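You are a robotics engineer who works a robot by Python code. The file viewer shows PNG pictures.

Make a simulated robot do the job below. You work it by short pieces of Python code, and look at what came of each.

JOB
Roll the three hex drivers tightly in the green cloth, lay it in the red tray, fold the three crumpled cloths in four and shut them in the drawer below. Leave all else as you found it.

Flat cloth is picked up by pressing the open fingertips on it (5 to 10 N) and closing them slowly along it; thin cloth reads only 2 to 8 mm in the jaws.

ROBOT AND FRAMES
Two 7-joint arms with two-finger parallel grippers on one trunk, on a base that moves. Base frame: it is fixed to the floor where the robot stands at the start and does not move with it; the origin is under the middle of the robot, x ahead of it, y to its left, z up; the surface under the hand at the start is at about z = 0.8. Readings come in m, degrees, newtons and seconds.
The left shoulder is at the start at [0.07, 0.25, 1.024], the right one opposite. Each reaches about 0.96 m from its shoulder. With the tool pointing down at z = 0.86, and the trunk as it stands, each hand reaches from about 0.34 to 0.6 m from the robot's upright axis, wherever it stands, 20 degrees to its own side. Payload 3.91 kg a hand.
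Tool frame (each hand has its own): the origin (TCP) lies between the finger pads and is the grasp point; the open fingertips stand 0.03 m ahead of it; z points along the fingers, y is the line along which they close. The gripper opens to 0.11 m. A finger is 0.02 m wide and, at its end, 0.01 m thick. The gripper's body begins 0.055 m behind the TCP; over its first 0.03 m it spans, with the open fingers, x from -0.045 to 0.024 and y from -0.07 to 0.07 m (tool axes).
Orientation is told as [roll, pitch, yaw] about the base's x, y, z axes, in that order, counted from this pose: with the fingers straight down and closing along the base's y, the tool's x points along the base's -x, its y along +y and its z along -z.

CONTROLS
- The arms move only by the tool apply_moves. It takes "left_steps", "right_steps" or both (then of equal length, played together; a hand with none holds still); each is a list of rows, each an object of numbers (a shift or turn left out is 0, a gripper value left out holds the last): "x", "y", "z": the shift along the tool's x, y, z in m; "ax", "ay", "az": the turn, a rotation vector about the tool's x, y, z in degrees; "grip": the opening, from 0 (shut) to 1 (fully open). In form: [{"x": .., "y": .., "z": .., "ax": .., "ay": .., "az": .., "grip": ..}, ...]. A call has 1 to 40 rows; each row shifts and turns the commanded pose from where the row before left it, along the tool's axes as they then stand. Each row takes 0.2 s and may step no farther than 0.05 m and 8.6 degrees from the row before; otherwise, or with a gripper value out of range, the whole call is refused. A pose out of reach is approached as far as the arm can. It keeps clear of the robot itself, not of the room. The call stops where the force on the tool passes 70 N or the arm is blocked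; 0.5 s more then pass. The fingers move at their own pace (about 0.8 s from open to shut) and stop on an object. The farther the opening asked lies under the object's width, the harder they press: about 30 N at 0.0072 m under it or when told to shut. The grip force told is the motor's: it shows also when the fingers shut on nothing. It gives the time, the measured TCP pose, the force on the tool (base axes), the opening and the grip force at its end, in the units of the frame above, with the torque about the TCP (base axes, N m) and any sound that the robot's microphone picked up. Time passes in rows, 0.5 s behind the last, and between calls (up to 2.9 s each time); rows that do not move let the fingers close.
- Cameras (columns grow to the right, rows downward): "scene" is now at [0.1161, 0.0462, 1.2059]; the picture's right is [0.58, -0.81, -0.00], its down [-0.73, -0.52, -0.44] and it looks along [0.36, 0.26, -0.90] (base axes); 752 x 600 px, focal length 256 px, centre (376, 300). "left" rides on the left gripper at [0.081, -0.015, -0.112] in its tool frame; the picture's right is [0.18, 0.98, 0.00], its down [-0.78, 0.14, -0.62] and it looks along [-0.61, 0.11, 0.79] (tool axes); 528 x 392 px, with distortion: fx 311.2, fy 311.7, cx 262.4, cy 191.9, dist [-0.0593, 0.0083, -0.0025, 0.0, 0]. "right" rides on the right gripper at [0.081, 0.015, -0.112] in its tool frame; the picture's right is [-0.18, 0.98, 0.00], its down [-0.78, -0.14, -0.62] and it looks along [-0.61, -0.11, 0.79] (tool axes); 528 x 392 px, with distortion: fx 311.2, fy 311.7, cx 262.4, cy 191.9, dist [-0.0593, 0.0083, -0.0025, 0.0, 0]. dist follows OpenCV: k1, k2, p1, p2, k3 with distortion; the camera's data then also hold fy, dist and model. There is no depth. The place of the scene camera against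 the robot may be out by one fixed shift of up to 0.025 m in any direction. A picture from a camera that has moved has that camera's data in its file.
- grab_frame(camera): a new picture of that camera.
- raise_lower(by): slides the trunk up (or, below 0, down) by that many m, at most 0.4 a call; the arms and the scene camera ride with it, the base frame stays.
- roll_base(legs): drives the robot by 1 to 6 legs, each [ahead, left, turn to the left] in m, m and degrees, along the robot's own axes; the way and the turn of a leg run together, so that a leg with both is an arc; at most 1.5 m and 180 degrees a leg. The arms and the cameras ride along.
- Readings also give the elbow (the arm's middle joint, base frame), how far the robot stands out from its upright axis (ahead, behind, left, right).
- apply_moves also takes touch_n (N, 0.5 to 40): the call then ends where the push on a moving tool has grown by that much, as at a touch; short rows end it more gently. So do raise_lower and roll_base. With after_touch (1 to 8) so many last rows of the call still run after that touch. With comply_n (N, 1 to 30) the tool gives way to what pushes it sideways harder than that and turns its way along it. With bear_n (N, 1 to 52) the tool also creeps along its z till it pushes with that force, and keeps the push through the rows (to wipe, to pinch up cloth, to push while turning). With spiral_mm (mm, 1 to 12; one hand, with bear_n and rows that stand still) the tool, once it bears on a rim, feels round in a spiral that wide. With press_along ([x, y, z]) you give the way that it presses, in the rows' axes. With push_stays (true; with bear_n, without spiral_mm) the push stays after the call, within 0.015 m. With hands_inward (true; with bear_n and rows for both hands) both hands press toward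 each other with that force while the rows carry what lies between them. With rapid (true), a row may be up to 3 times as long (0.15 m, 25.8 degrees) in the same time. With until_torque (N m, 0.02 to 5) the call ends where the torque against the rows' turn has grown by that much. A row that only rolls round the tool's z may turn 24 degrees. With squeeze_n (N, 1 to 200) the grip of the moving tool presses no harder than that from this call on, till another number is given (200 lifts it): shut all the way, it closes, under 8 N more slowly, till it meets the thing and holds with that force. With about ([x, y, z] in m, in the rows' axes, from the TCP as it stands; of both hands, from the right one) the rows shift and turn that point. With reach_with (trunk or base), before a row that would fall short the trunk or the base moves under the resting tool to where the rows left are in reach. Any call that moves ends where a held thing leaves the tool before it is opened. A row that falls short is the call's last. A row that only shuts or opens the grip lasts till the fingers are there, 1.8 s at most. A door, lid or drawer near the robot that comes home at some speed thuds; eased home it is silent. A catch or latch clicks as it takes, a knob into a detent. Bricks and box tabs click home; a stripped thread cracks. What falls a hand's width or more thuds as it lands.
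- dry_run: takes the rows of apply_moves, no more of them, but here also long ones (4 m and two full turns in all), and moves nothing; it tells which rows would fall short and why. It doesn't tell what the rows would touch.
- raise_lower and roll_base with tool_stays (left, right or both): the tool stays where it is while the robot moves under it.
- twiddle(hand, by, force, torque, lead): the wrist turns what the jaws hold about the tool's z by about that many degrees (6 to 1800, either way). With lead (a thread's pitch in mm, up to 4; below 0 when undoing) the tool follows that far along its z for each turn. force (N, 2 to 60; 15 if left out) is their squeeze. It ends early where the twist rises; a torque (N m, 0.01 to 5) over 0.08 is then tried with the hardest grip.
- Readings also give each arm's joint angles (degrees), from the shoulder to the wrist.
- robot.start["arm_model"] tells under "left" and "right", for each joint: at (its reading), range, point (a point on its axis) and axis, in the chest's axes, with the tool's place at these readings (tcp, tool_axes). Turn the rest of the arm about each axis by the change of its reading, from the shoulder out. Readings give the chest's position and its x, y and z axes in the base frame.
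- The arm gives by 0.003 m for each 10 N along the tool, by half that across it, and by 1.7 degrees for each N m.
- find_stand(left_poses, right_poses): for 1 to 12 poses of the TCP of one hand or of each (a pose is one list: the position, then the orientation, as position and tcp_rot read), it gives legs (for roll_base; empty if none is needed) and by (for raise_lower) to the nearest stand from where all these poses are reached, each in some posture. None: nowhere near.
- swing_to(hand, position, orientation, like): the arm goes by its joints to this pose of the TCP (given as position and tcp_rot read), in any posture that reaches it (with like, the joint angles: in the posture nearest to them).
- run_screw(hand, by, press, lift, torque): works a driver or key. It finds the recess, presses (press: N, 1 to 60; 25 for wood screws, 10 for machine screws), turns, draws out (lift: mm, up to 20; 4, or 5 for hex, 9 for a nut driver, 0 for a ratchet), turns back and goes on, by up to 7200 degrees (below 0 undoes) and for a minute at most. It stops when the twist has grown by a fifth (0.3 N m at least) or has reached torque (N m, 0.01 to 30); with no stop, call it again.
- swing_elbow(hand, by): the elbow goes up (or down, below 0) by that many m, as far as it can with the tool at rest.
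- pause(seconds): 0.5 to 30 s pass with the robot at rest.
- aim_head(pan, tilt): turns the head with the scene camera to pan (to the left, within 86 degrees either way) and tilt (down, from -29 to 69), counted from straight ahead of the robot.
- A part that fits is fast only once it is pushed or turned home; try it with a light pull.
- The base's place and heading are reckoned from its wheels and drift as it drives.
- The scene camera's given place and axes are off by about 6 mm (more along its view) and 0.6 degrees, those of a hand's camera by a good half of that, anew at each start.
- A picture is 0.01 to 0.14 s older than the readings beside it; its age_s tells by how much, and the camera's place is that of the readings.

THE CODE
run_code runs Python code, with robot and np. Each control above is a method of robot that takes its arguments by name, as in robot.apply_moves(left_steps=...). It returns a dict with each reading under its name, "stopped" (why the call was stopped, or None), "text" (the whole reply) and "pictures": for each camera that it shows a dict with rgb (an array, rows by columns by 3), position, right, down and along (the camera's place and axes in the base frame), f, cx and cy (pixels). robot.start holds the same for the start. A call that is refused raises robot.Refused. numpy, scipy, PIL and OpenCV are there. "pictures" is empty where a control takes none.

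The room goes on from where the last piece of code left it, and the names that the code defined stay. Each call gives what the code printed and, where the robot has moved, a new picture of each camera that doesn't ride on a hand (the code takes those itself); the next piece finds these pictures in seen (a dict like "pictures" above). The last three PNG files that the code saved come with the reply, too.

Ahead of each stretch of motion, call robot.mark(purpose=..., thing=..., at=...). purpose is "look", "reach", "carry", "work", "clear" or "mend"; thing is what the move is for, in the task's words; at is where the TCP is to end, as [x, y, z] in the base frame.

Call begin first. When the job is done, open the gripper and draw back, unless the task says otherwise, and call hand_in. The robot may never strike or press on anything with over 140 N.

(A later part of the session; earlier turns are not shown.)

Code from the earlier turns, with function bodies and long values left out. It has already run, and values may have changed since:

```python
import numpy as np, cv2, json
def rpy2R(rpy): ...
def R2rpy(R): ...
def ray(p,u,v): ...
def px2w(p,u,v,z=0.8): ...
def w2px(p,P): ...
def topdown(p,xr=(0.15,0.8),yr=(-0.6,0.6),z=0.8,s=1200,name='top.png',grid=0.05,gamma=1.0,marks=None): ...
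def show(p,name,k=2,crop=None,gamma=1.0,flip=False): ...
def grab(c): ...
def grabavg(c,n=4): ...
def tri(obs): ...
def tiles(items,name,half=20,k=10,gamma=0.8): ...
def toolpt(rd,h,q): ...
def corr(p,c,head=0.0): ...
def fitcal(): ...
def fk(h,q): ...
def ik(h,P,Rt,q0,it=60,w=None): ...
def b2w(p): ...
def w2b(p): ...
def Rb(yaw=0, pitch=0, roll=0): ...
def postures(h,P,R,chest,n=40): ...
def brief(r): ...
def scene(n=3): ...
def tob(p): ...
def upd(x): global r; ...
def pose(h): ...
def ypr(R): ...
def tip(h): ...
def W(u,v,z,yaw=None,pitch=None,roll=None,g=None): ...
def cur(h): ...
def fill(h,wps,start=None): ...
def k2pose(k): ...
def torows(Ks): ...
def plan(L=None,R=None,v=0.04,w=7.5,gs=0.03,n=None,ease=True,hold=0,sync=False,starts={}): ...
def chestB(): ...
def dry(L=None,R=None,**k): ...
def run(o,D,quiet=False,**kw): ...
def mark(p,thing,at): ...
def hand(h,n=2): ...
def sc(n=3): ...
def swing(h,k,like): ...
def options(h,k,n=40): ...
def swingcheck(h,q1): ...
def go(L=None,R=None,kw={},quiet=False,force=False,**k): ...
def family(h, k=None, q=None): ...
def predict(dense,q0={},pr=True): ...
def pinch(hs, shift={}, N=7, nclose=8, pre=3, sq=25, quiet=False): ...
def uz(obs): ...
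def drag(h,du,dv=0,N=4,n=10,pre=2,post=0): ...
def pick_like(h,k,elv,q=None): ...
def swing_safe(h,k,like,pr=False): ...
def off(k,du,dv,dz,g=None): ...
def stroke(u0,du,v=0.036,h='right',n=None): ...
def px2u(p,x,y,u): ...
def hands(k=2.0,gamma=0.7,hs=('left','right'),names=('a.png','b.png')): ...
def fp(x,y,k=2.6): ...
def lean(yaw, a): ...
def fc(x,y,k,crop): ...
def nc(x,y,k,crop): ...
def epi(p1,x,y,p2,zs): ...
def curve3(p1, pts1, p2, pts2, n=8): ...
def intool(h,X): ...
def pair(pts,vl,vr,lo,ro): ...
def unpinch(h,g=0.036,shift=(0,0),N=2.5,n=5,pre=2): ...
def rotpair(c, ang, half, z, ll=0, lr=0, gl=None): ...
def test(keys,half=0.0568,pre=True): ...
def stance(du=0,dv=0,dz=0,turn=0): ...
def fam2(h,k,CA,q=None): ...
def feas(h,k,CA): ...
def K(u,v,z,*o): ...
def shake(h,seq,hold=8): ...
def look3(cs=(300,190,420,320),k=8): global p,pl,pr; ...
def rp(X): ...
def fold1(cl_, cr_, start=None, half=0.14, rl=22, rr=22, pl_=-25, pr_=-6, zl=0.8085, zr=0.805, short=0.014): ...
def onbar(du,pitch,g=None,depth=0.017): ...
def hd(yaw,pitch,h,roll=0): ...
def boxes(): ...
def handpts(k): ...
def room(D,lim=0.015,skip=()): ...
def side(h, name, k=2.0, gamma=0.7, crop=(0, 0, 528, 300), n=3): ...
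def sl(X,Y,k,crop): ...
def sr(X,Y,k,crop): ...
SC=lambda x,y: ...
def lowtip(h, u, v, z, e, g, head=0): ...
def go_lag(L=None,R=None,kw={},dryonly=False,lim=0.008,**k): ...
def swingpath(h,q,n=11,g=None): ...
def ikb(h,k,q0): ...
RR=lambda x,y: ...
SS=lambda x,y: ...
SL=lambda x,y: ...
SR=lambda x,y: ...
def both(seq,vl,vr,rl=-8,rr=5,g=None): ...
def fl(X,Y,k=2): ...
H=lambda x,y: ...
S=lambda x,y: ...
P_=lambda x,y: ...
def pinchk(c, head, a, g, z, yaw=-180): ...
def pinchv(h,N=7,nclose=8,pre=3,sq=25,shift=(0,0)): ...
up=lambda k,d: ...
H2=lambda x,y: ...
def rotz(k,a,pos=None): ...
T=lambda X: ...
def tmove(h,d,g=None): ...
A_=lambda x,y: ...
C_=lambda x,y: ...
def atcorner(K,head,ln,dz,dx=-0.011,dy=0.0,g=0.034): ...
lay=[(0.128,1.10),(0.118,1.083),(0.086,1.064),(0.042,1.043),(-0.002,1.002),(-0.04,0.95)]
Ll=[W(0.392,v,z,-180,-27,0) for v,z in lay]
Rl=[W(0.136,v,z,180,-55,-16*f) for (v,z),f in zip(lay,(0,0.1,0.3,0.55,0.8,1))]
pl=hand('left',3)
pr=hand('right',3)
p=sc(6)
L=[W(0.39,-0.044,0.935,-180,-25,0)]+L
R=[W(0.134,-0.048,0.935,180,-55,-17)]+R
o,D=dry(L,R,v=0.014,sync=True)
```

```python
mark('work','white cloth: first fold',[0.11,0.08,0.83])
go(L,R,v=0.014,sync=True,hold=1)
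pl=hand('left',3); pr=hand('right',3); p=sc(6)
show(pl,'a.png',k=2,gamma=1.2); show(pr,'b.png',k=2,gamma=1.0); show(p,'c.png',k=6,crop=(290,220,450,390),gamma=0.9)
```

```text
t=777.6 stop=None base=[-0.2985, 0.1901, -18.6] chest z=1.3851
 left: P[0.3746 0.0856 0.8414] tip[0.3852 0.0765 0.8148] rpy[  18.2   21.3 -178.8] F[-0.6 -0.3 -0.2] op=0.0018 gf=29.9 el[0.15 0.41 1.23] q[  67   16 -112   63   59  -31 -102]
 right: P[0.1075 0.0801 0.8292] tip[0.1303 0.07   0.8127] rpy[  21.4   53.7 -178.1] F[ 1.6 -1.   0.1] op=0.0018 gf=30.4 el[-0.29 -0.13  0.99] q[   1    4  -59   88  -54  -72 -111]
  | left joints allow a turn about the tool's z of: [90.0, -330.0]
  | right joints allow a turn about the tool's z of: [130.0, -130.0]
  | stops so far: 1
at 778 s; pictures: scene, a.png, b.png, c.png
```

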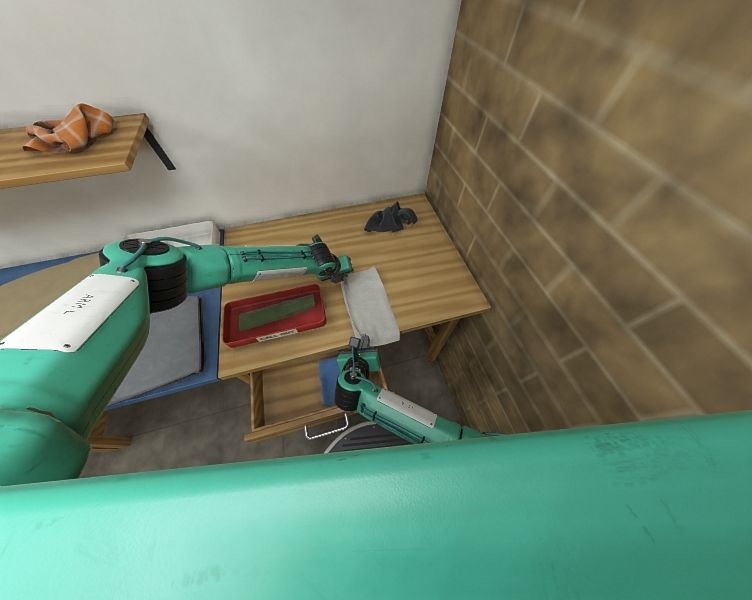

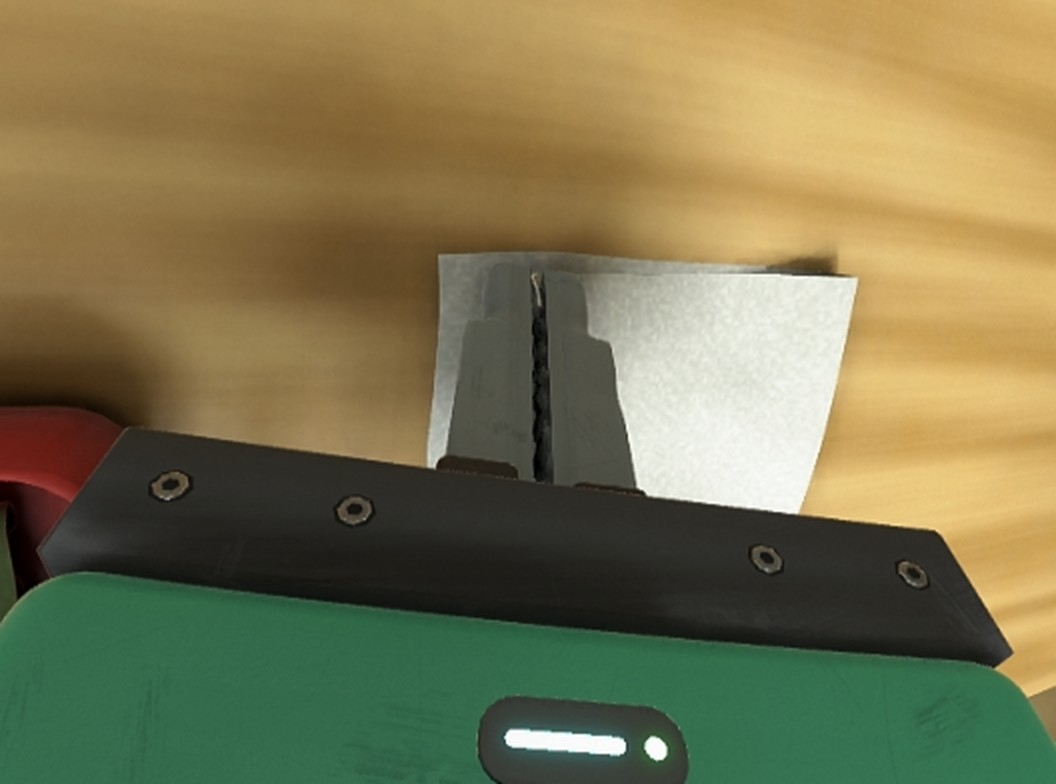

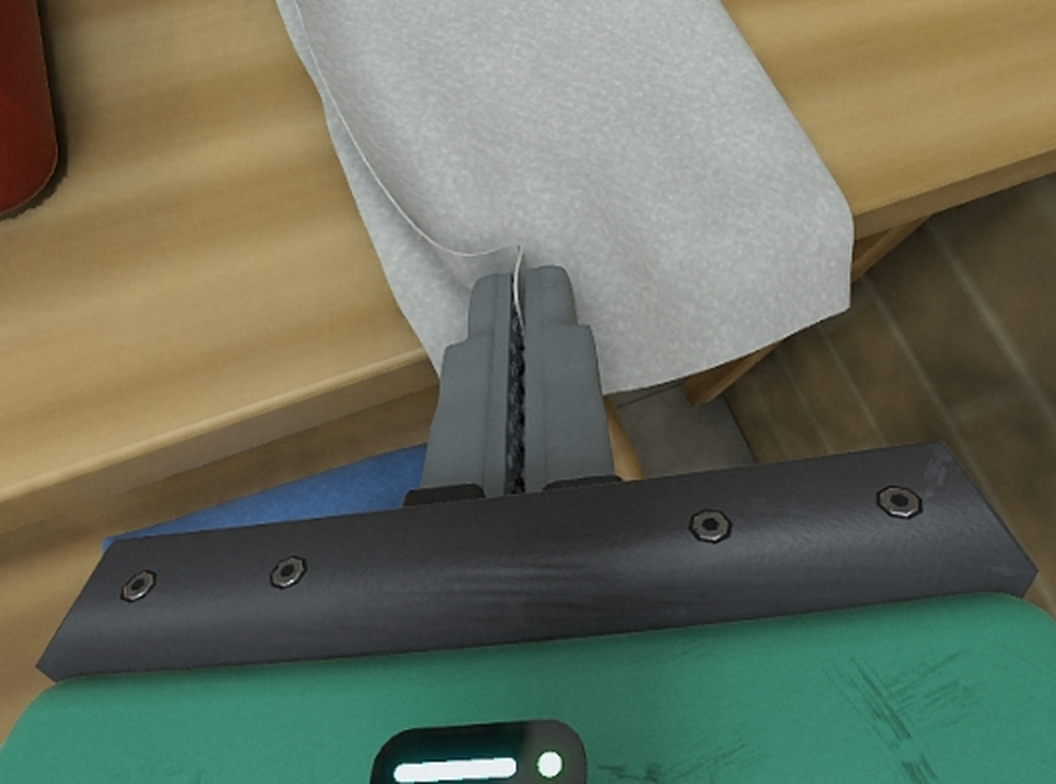

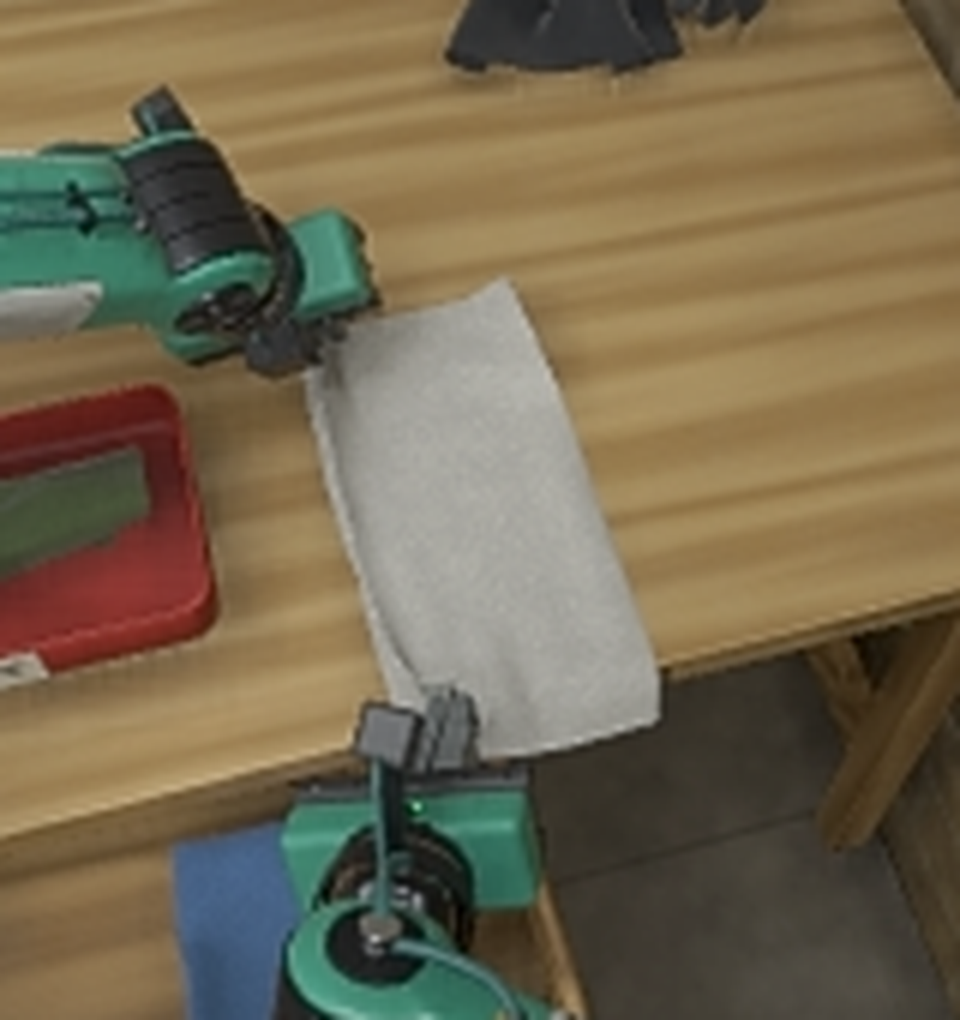

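```python
mark('clear','white cloth',[0.09,0.1,0.88])
kl=cur('left'); kr=cur('right')
f=lambda k,du,dv,dz,g,dr=0: W(k[0]+du,k[1]+dv,k[2]+dz,k[3],k[4],k[5]+dr,g)
L=[f(kl,0,0.001,0,0.012),f(kl,0,0.009,0.001,0.02,2),f(kl,0,0.023,0.005,0.022,5),f(kl,-0.005,0.028,0.04,0.03,8)]
R=[f(kr,0,0.001,0,0.012),f(kr,0,0.009,0.002,0.02),f(kr,0,0.025,0.005,0.022),f(kr,-0.02,0.03,0.04,0.03)]
o,D=dry(L,R,v=0.02,gs=0.006,sync=True); room(D,0.02)
go(L,R,v=0.02,gs=0.006,sync=True)
pl=hand('left',3); pr=hand('right',3); p=sc(6)
show(pl,'a.png',k=2,gamma=1.2); show(pr,'b.png',k=2,gamma=1.0); topdown(p,(0.06,0.44),(-0.12,0.2),0.804,2400,'c.png',0.02,0.9)
```

```text
8 rows: every row is in reach
 model left err 0.0002 elbow v 0.4 0.42 zmin 1.22 j6 42 end [0.17 0.42 1.26] [  72.   19. -113.   71.   57.  -42.  -97.]
 model right err 0.0002 elbow v -0.13 -0.11 zmin 0.98 j6 78 end [-0.29 -0.11  0.98] [  -1.    2.  -61.   93.  -55.  -78. -115.]
  shelf distance 0.348
  left {'body/tray': (0.0177, 3), 'body/roll': (0.0102, 5), 'fingers/bench': (0.0058, 3)}
  right {'fingers/bench': (0.002, 4)}
  hands apart 0.16 5
t=779.9 stop=None base=[-0.2985, 0.1901, -18.6] chest z=1.3851
 left: P[0.3693 0.1102 0.8827] tip[0.3803 0.105  0.8553] rpy[  10.6   21.6 -178.5] F[ 0.2 -0.1 -0.6] op=0.0285 gf=0.0 el[0.16 0.43 1.26] q[  71   20 -112   72   56  -43  -96]
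 right: P[0.0878 0.1098 0.8692] tip[0.1105 0.0993 0.8526] rpy[  22.    53.3 -177.9] F[ 1.2 -1.2 -1. ] op=0.0282 gf=0.0 el[-0.3  -0.11  0.99] q[  -1    2  -60   93  -55  -78 -115]
  | left joints allow a turn about the tool's z of: [90.0, -330.0]
  | right joints allow a turn about the tool's z of: [110.0, -130.0]
  | stops so far: 1
at 780 s; pictures: scene, a.png, b.png, c.png
```

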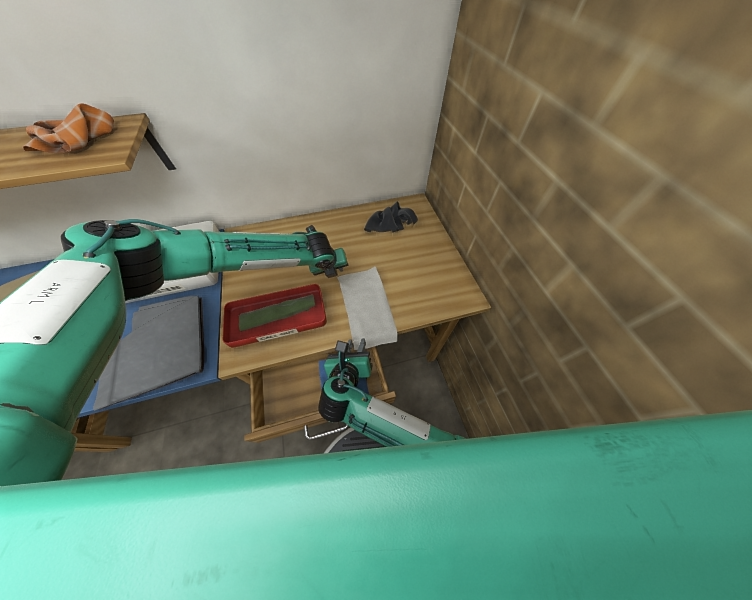

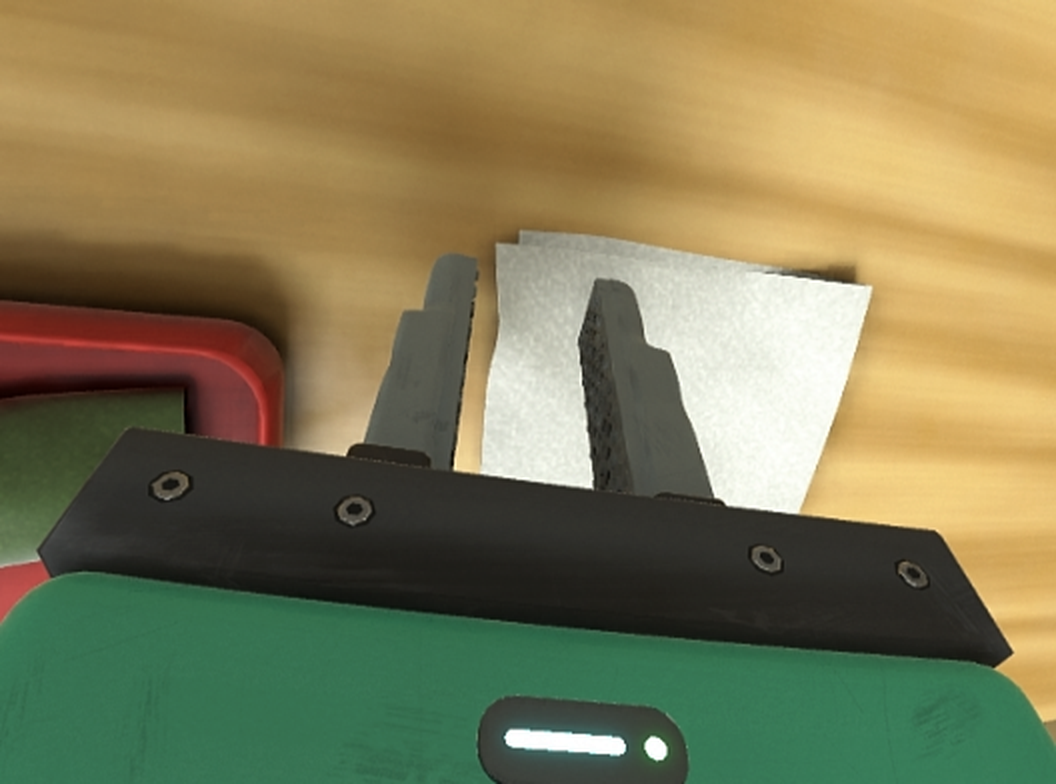

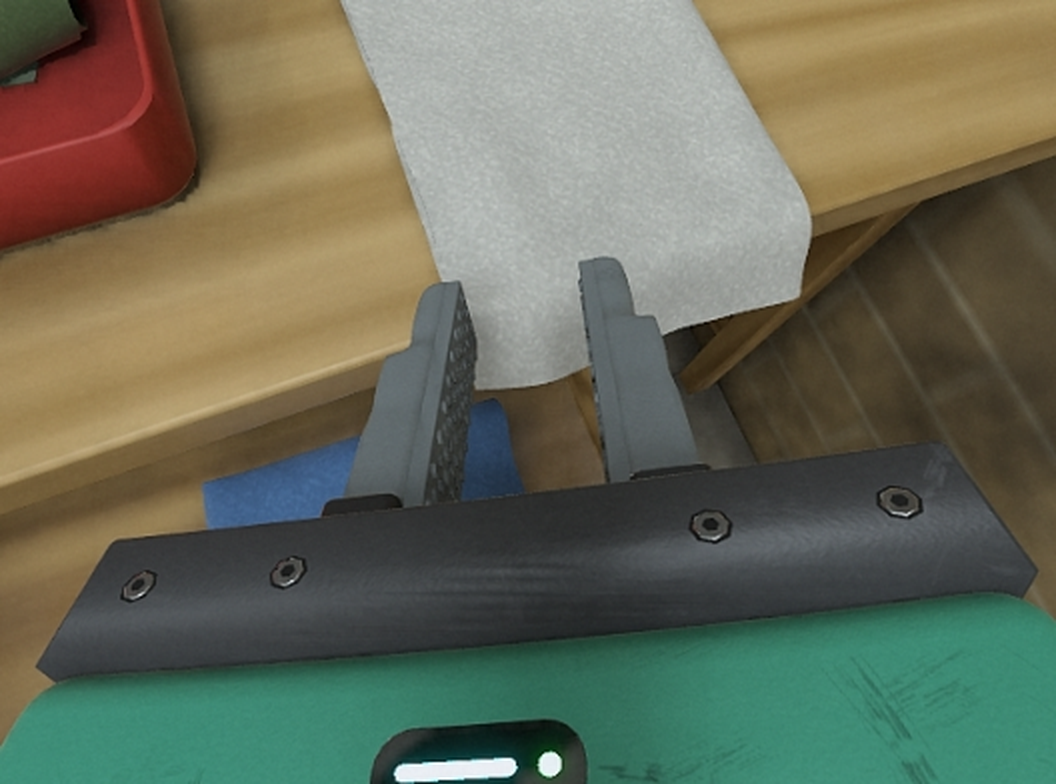

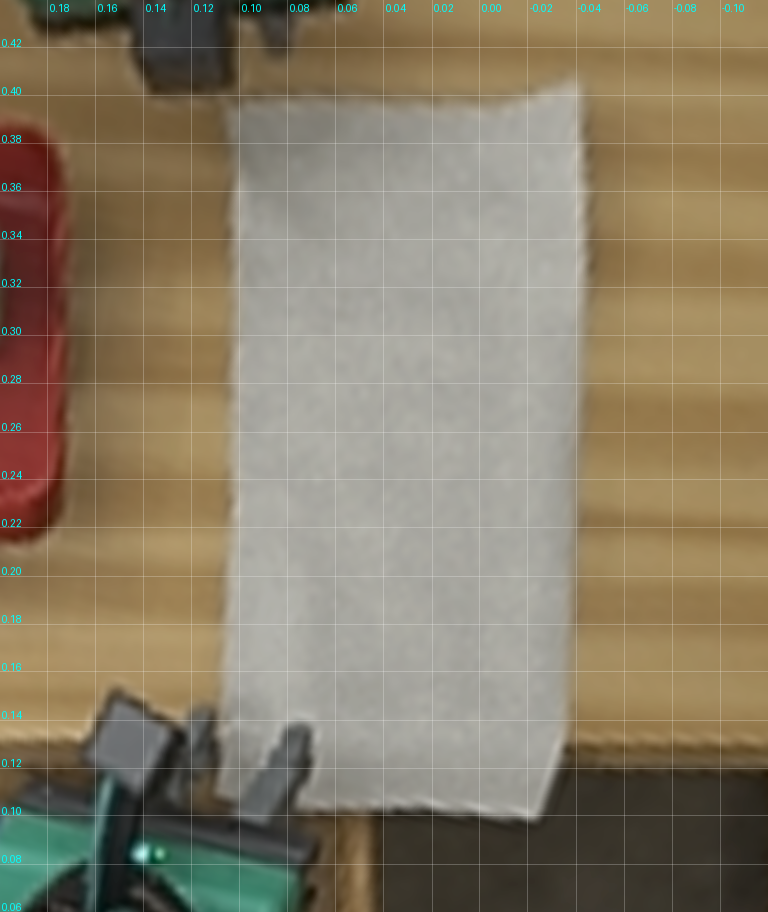

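```python
R=[W(0.075,0.04,0.862,150,-57,-12,0.04),W(0.06,-0.015,0.845,110,-61,-2,0.05),W(0.062,-0.026,0.825,*hd(90,-63,3),0.054)]
L=[W(0.31,0.125,0.90,-160,-30,-8,0.035),W(0.18,0.145,0.92,-118,-42,-8,0.045),W(0.09,0.115,0.875,-97,-55,-8,0.05),W(0.065,0.10,0.835,*hd(-90,-60,-8),0.05)]
o,D=dry(L,R,v=0.035); room(D,0.02)
```

```text
15 rows: every row is in reach
 model left err 0.0001 elbow v 0.43 0.53 zmin 1.05 j6 94 end [-0.    0.46  1.05] [  31.   20. -107.  102.  -33.  -94.   19.]
 model right err 0.0002 elbow v -0.22 -0.11 zmin 0.98 j6 78 end [-0.44 -0.21  1.02] [-21.  19. -36. 106. -54. -29. -25.]
  shelf distance 0.347
  left {}
  right {}
  hands apart 0.045 15
at 780 s; pictures: scene
```

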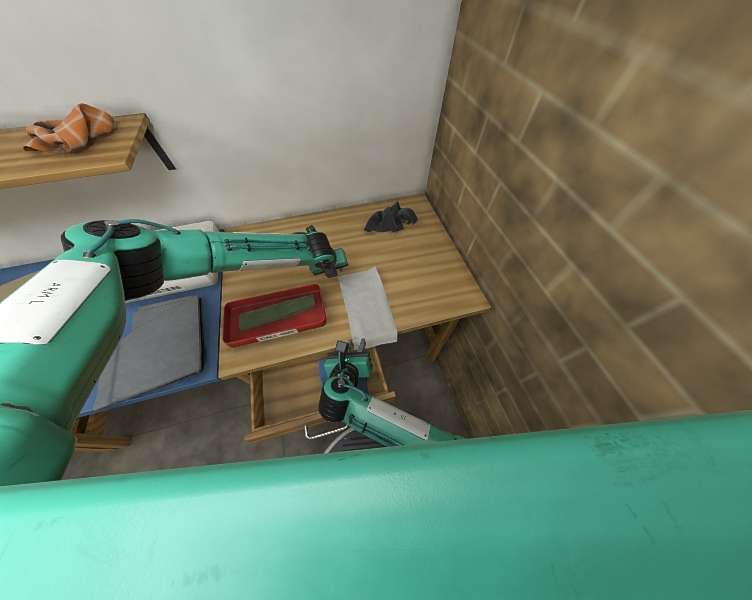

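```python
mark('reach','white cloth: near corners',[0.04,0.1,0.85])
go(L,R,v=0.035,hold=1)
look3(cs=(310,290,430,390),k=8)
```

```text
t=784.1 stop=None base=[-0.2985, 0.1901, -18.6] chest z=1.3849
 left: P[0.0389 0.103  0.8489] tip[0.0646 0.0993 0.8339] rpy[ 60.1   0.1 -98.3] F[ 0.1 -0.5  0. ] op=0.0495 gf=0.0 el[-0.    0.46  1.05] q[  31   20 -107  102  -33  -94   19]
 right: P[ 0.0344 -0.0275  0.8378] tip[ 0.0612 -0.0261  0.8244] rpy[-63.5  -0.2  92.8] F[ 0.9 -1.8 -0.5] op=0.0534 gf=0.1 el[-0.45 -0.21  1.02] q[-22  19 -36 106 -56 -28 -24]
  | left joints allow a turn about the tool's z of: [230.0, -200.0]
  | right joints allow a turn about the tool's z of: [180.0, -210.0]
  | stops so far: 1
at 784 s; pictures: scene, a.png, b.png, c.png
```

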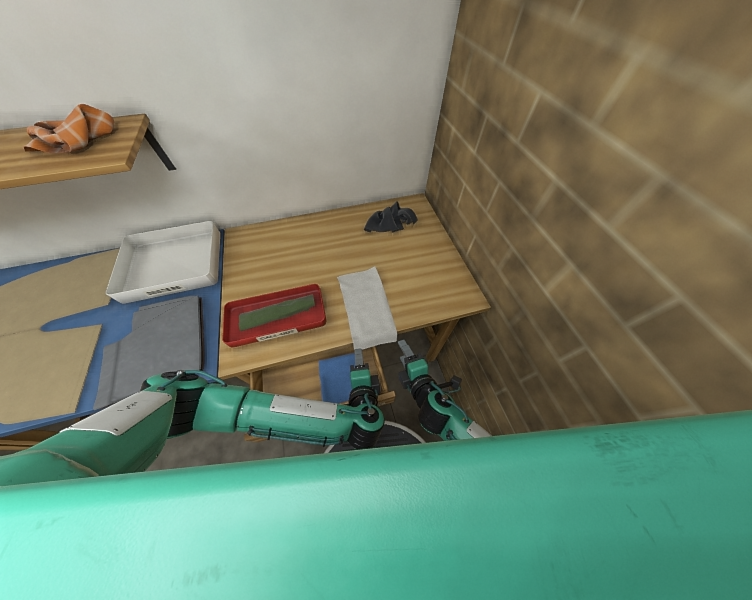

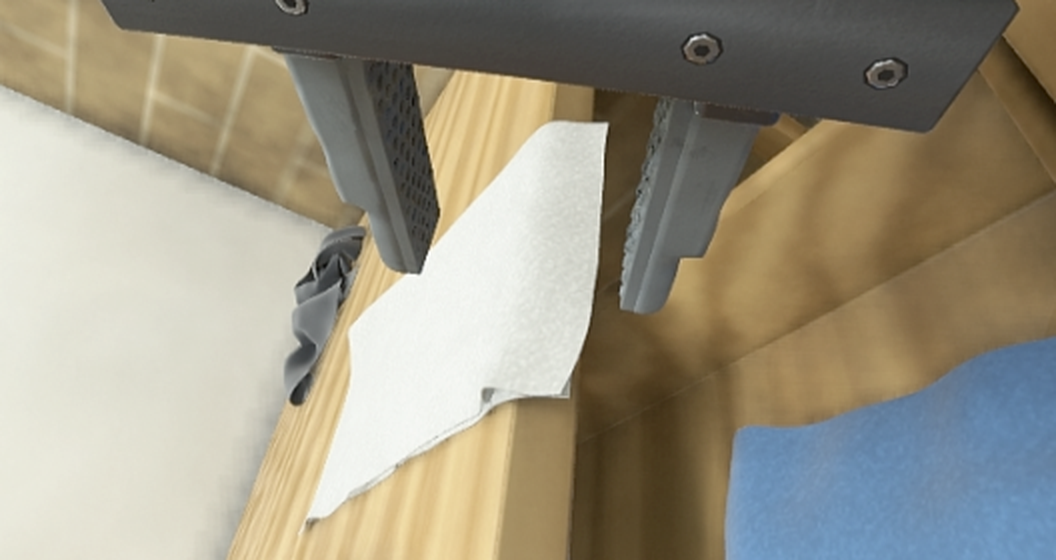

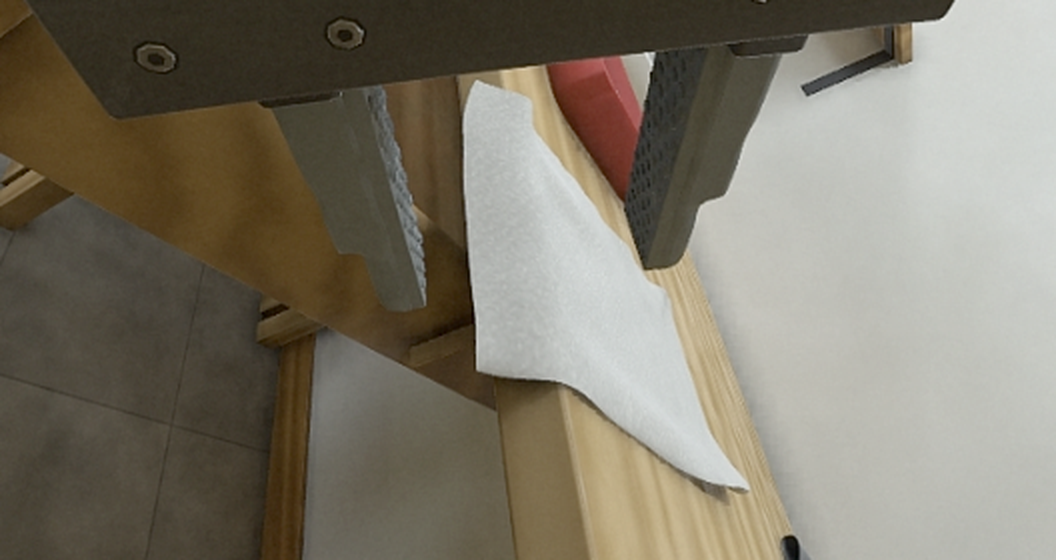

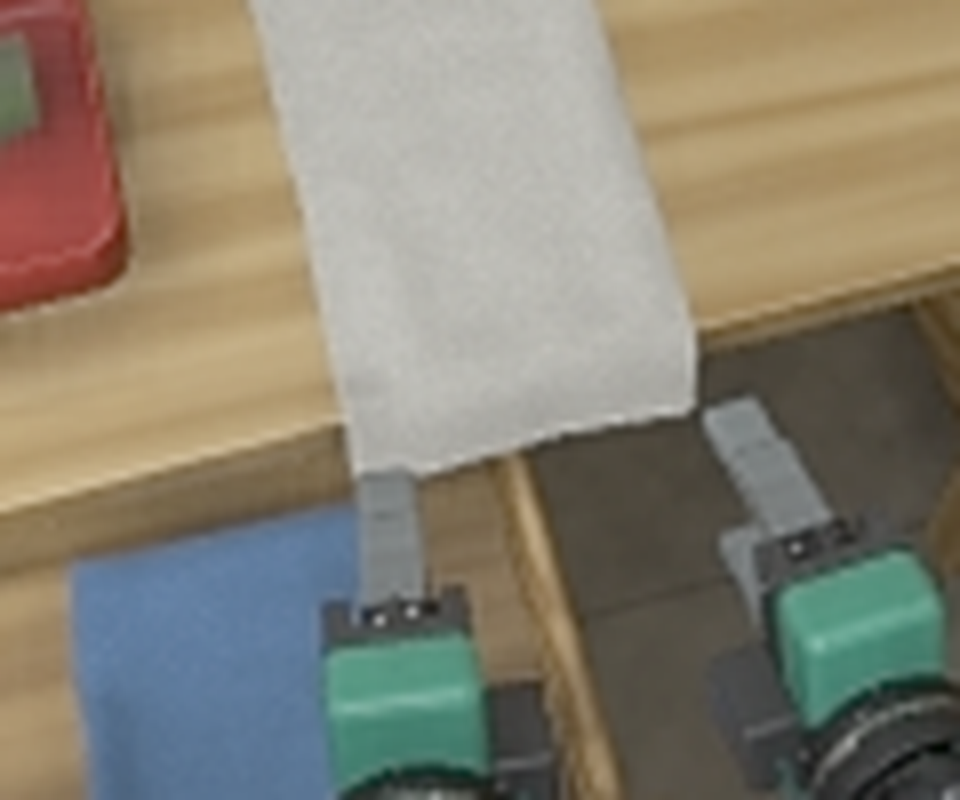

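```python
S_=lambda x,y:(310+x/8-0.44,290+y/8-0.44)
print('right corner',tri([(pl,*fl(608,123)),(pr,*fl(476,372))]),tri([(p,*S_(693,408)),(pr,*fl(476,372))]))
print('left corner top',tri([(pl,*fl(562,393)),(pr,*fl(476,81))]),tri([(p,*S_(358,478)),(pl,*fl(562,393))]))
print('left lower',tri([(pl,*fl(569,398)),(pr,*fl(474,83))]))
print(curve3(pl,[fl(562,393),fl(585,335),fl(597,270),fl(603,190),fl(608,123)],p,[S_(358,478),S_(420,474),S_(480,460),S_(560,432),S_(693,408)],7).round(3))
print(curve3(pr,[fl(476,372),fl(474,300),fl(465,220),fl(463,130),fl(476,81)],p,[S_(693,408),S_(560,432),S_(480,460),S_(420,474),S_(358,478)],7).round(3))
print('edge L',px2w(pl,*fl(513,420),0.801).round(3),'R',px2w(pr,*fl(566,410),0.801).round(3))
```

```text
right corner (array([ 0.10191466, -0.02885383,  0.78324114]), [array([-0.7, -0.1]), array([-1.1,  0.1])]) (array([ 0.10720281, -0.02787206,  0.78080893]), [array([-0.3,  0.5]), array([-1.8, -2. ])])
left corner top (array([0.10481836, 0.10870249, 0.79712221]), [array([0.3, 0.1]), array([ 0.2, -0. ])]) (array([0.110644  , 0.10660932, 0.79404217]), [array([0.3, 0.1]), array([ 0.9, -1.5])])
left lower (array([0.10538285, 0.10928511, 0.79493281]), [array([1.4, 0.3]), array([ 1., -0.])])
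[[ 0.111  0.105  0.793  0.065]
 [ 0.11   0.088  0.788  0.098]
 [ 0.109  0.069  0.785  0.054]
 [ 0.112  0.045  0.781  0.031]
 [ 0.114  0.018  0.778  0.06 ]
 [ 0.111 -0.008  0.779  0.015]
 [ 0.105 -0.03   0.783  1.574]]
[[ 0.11  -0.025  0.778  0.061]
 [ 0.111 -0.006  0.779  0.054]
 [ 0.113  0.016  0.779  0.047]
 [ 0.113  0.038  0.779  0.063]
 [ 0.11   0.061  0.783  0.002]
 [ 0.112  0.091  0.784  0.008]
 [ 0.108  0.109  0.798  1.765]]
edge L [0.128 0.111 0.801] R [ 0.127 -0.04   0.801]
at 784 s; pictures: none, as the robot has not moved
```

```python
vl,vr=0.094,-0.015
L=[lowtip('left',0.078,vl+0.005,0.785,28,0.05,-8),lowtip('left',0.10,vl+0.002,0.773,28,0.05,-8),lowtip('left',0.123,vl,0.773,28,0.05,-8)]
R=[lowtip('right',0.075,vr-0.004,0.776,28,0.058,3),lowtip('right',0.10,vr-0.001,0.766,28,0.058,3),lowtip('right',0.122,vr,0.766,28,0.058,3)]
go_lag(L,R,v=0.012,sync=True)
look3(cs=(310,290,430,390),k=8)
```

```text
12 every row is in reach
 model left err 0.0002 elbow v 0.44 0.46 zmin 1.05 j6 94 end [0.01 0.44 1.06] [  33.   18. -105.   90.  -32.  -84.   23.]
 model right err 0.0002 elbow v -0.21 -0.19 zmin 1.0 j6 29 end [-0.37 -0.19  1.  ] [-10.  15. -38.  94. -49. -28. -27.]
  shelf distance 0.52
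  left {'fingers/bench': (0.0066, 9)}
  right {}
  hands apart 0.026 9
t=786.4 stop=None base=[-0.2985, 0.1901, -18.6] chest z=1.3853
 left: P[0.1083 0.0959 0.8092] tip[0.1345 0.0924 0.795 ] rpy[ 61.8  -0.1 -97.7] F[-0.2 -0.3 -0.2] op=0.0495 gf=0.2 el[0.01 0.45 1.06] q[  33   18 -105   90  -32  -84   23]
 right: P[ 0.1102 -0.0156  0.8058] tip[ 0.1366 -0.0142  0.7917] rpy[-61.9   0.1  93.2] F[ 0.5 -1.9 -1. ] op=0.0564 gf=0.0 el[-0.37 -0.19  1.  ] q[-10  15 -38  94 -49 -28 -27]
  | left joints allow a turn about the tool's z of: [170.0, -150.0]
  | right joints allow a turn about the tool's z of: [140.0, -220.0]
  | stops so far: 1
at 786 s; pictures: scene, a.png, b.png, c.png
```

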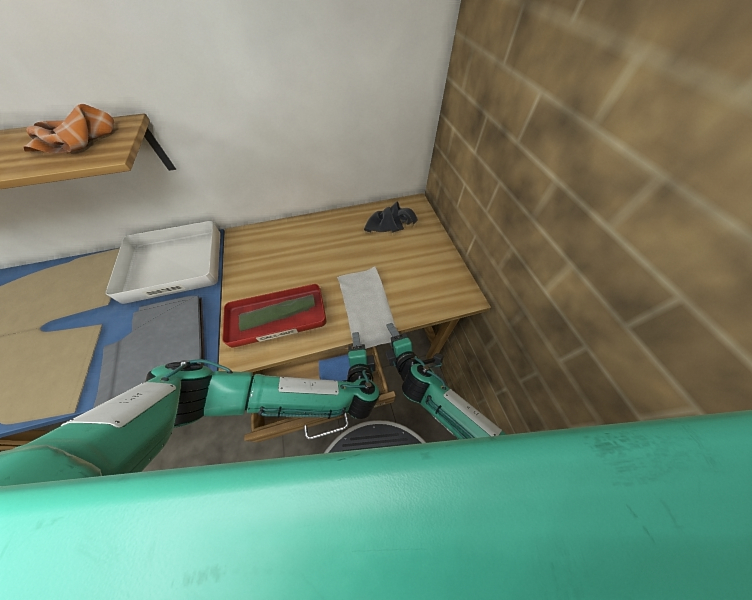

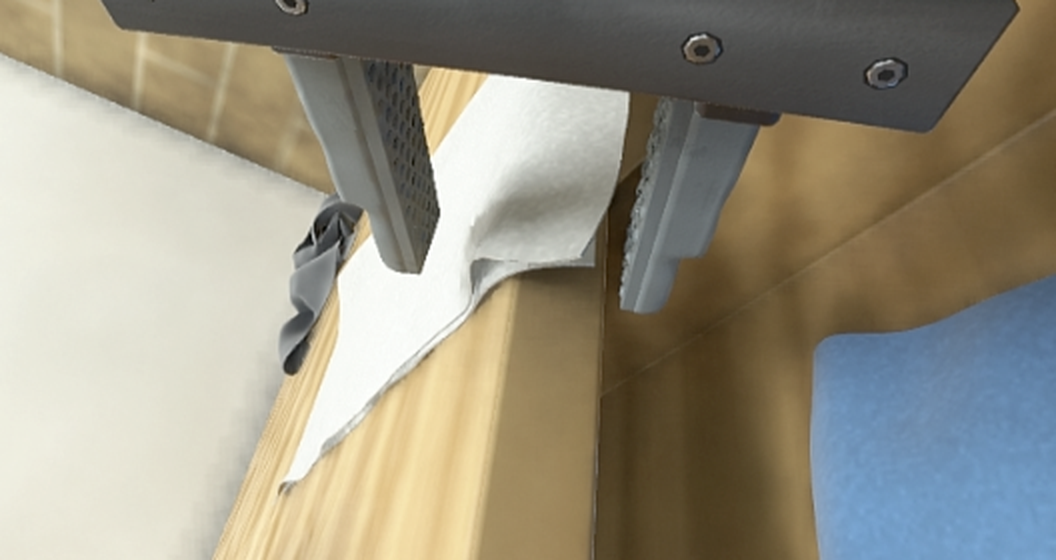

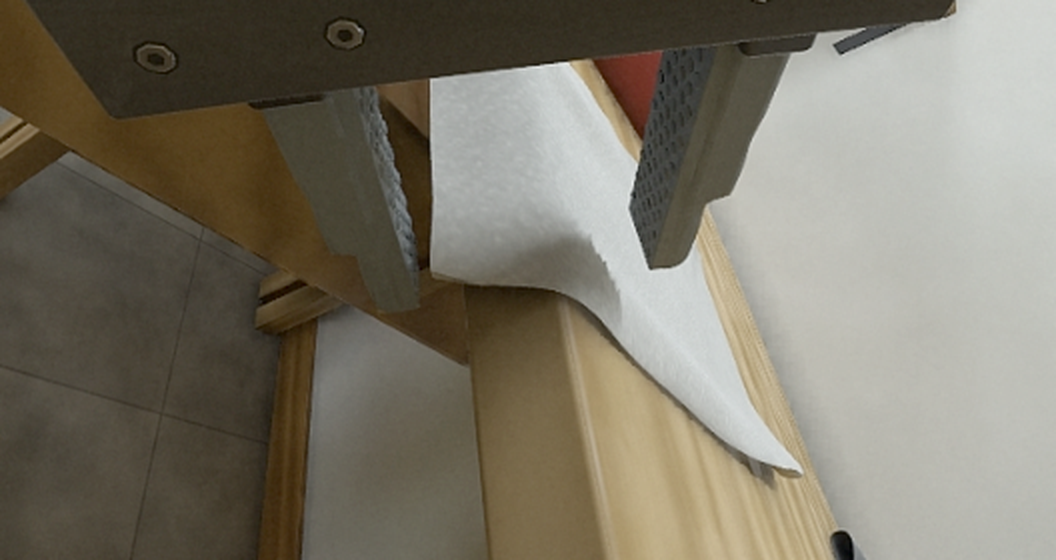

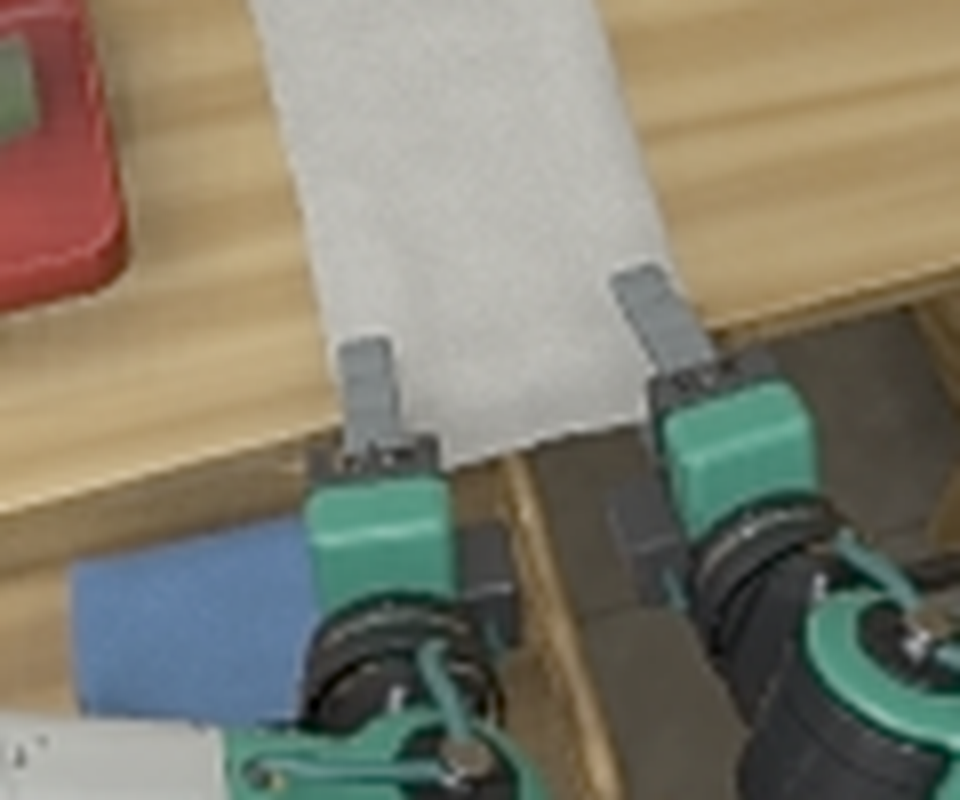

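```python
L=[lowtip('left',0.123,vl,0.782,28,0.038,-8),lowtip('left',0.1225,vl,0.792,28,0.02,-8),lowtip('left',0.122,vl,0.802,28,0.0,-8)]
R=[lowtip('right',0.119,vr,0.778,28,0.043,3),lowtip('right',0.1175,vr,0.791,28,0.022,3),lowtip('right',0.117,vr,0.802,28,0.0,3)]
go_lag(L,R,v=0.008,gs=0.008,sync=True)
look3(cs=(300,240,460,380),k=6)
```

```text
12 every row is in reach
 model left err 0.0 elbow v 0.44 0.45 zmin 1.06 j6 86 end [0.01 0.45 1.06] [  33.   19. -106.   92.  -33.  -86.   23.]
 model right err 0.0 elbow v -0.2 -0.19 zmin 1.0 j6 29 end [-0.39 -0.2   1.  ] [-13.  16. -38.  98. -49. -29. -27.]
  shelf distance 0.52
  left {'fingers/bench': (0.0068, 8)}
  right {}
  hands apart 0.026 1
t=789.7 stop=None base=[-0.2985, 0.1901, -18.6] chest z=1.3852
 left: P[0.0963 0.0971 0.8187] tip[0.1228 0.0933 0.8051] rpy[ 63.    0.  -98.3] F[ 1.1 -1.3  8.2] op=0.0024 gf=27.3 el[0.01 0.45 1.06] q[  32   19 -106   93  -34  -86   22]
 right: P[ 0.0901 -0.0165  0.8164] tip[ 0.1165 -0.0151  0.8022] rpy[-61.7   0.1  93.2] F[ 0.7 -1.4 -0.7] op=0.0018 gf=29.7 el[-0.39 -0.2   1.01] q[-13  16 -38  98 -49 -30 -28]
  | left joints allow a turn about the tool's z of: [230.0, -190.0]
  | right joints allow a turn about the tool's z of: [140.0, -220.0]
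  | stops so far: 1
at 790 s; pictures: scene, a.png, b.png, c.png
```

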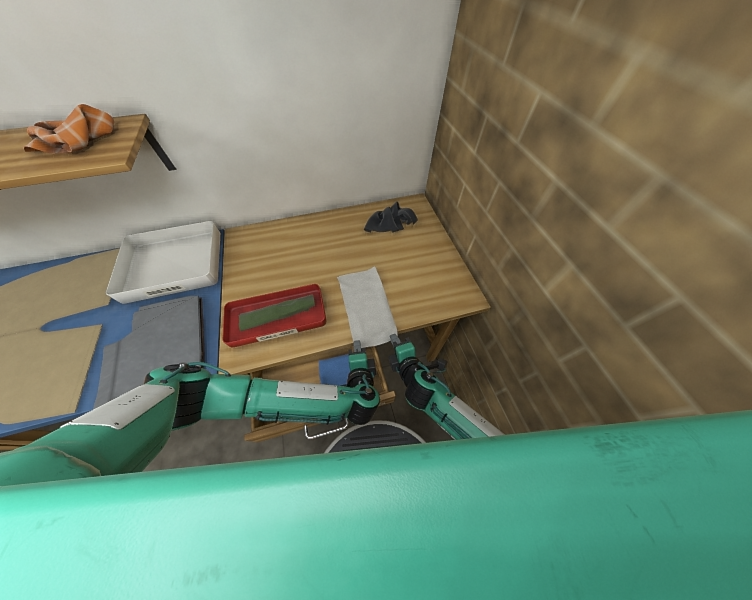

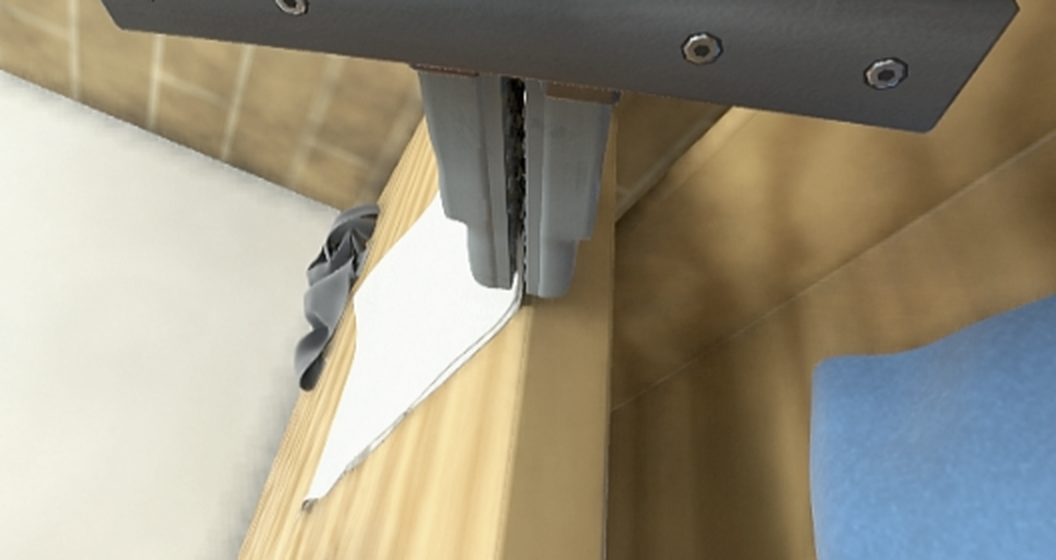

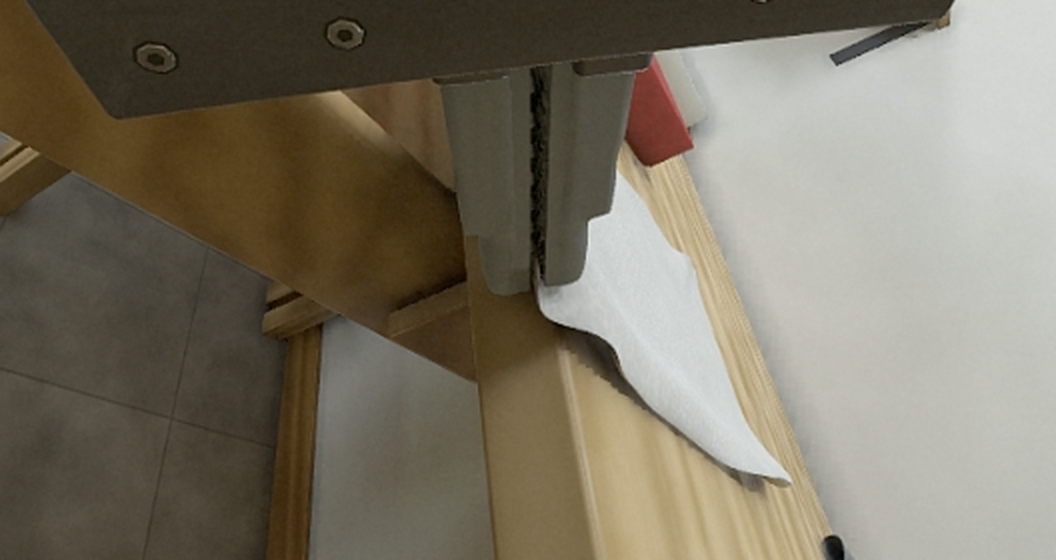

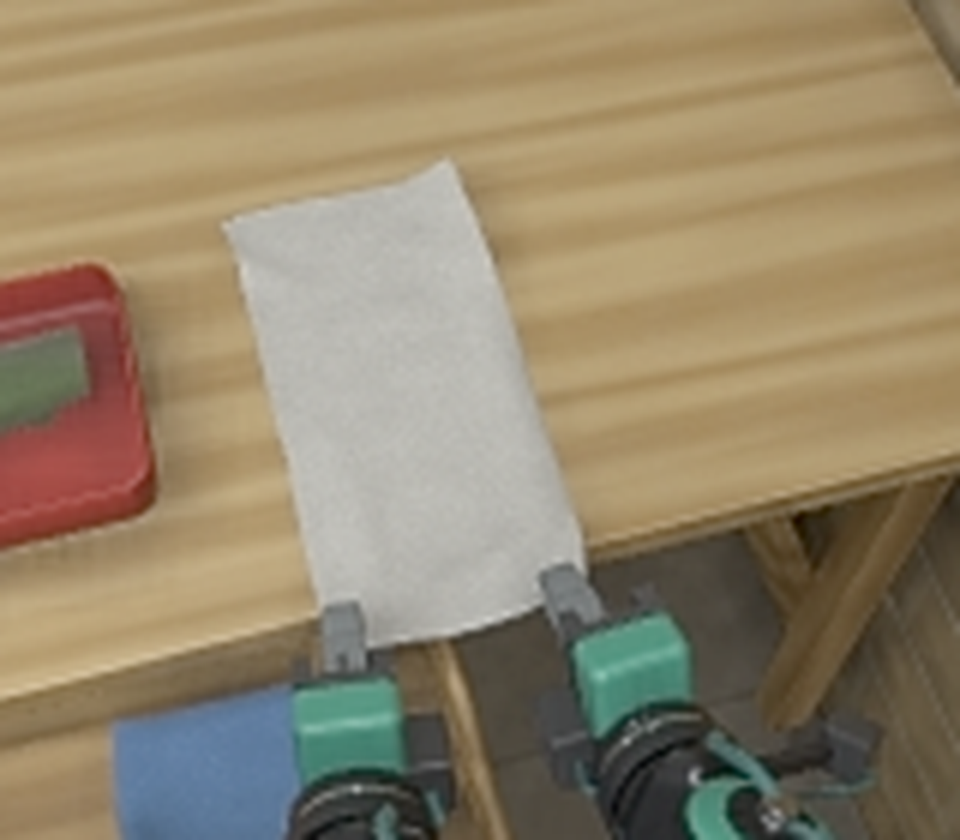

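```python
pl=hand('left',8); pr=hand('right',8)
show(pl,'a.png',k=8,gamma=0.8,flip=True,crop=(220,90,320,200)); show(pr,'b.png',k=8,gamma=0.6,flip=True,crop=(205,90,305,200))
for h,q_,c in (('left',pl,(320,200)),('right',pr,(305,200))):
    P,R=pose(h)
    for z in (0.03,0.02,0.01):
        print(h,z,[((np.array(c)-w2px(q_,P+R@np.array([x_,0,z]))-0.5)*8).round() for x_ in (0.01,0.013)])
```

```text
left 0.03 [array([430., 544.]), array([421., 587.])]
left 0.02 [array([429., 467.]), array([419., 511.])]
left 0.01 [array([427., 381.]), array([417., 427.])]
right 0.03 [array([385., 561.]), array([394., 604.])]
right 0.02 [array([388., 484.]), array([397., 529.])]
right 0.01 [array([391., 399.]), array([401., 445.])]
at 790 s; pictures: a.png, b.png
```

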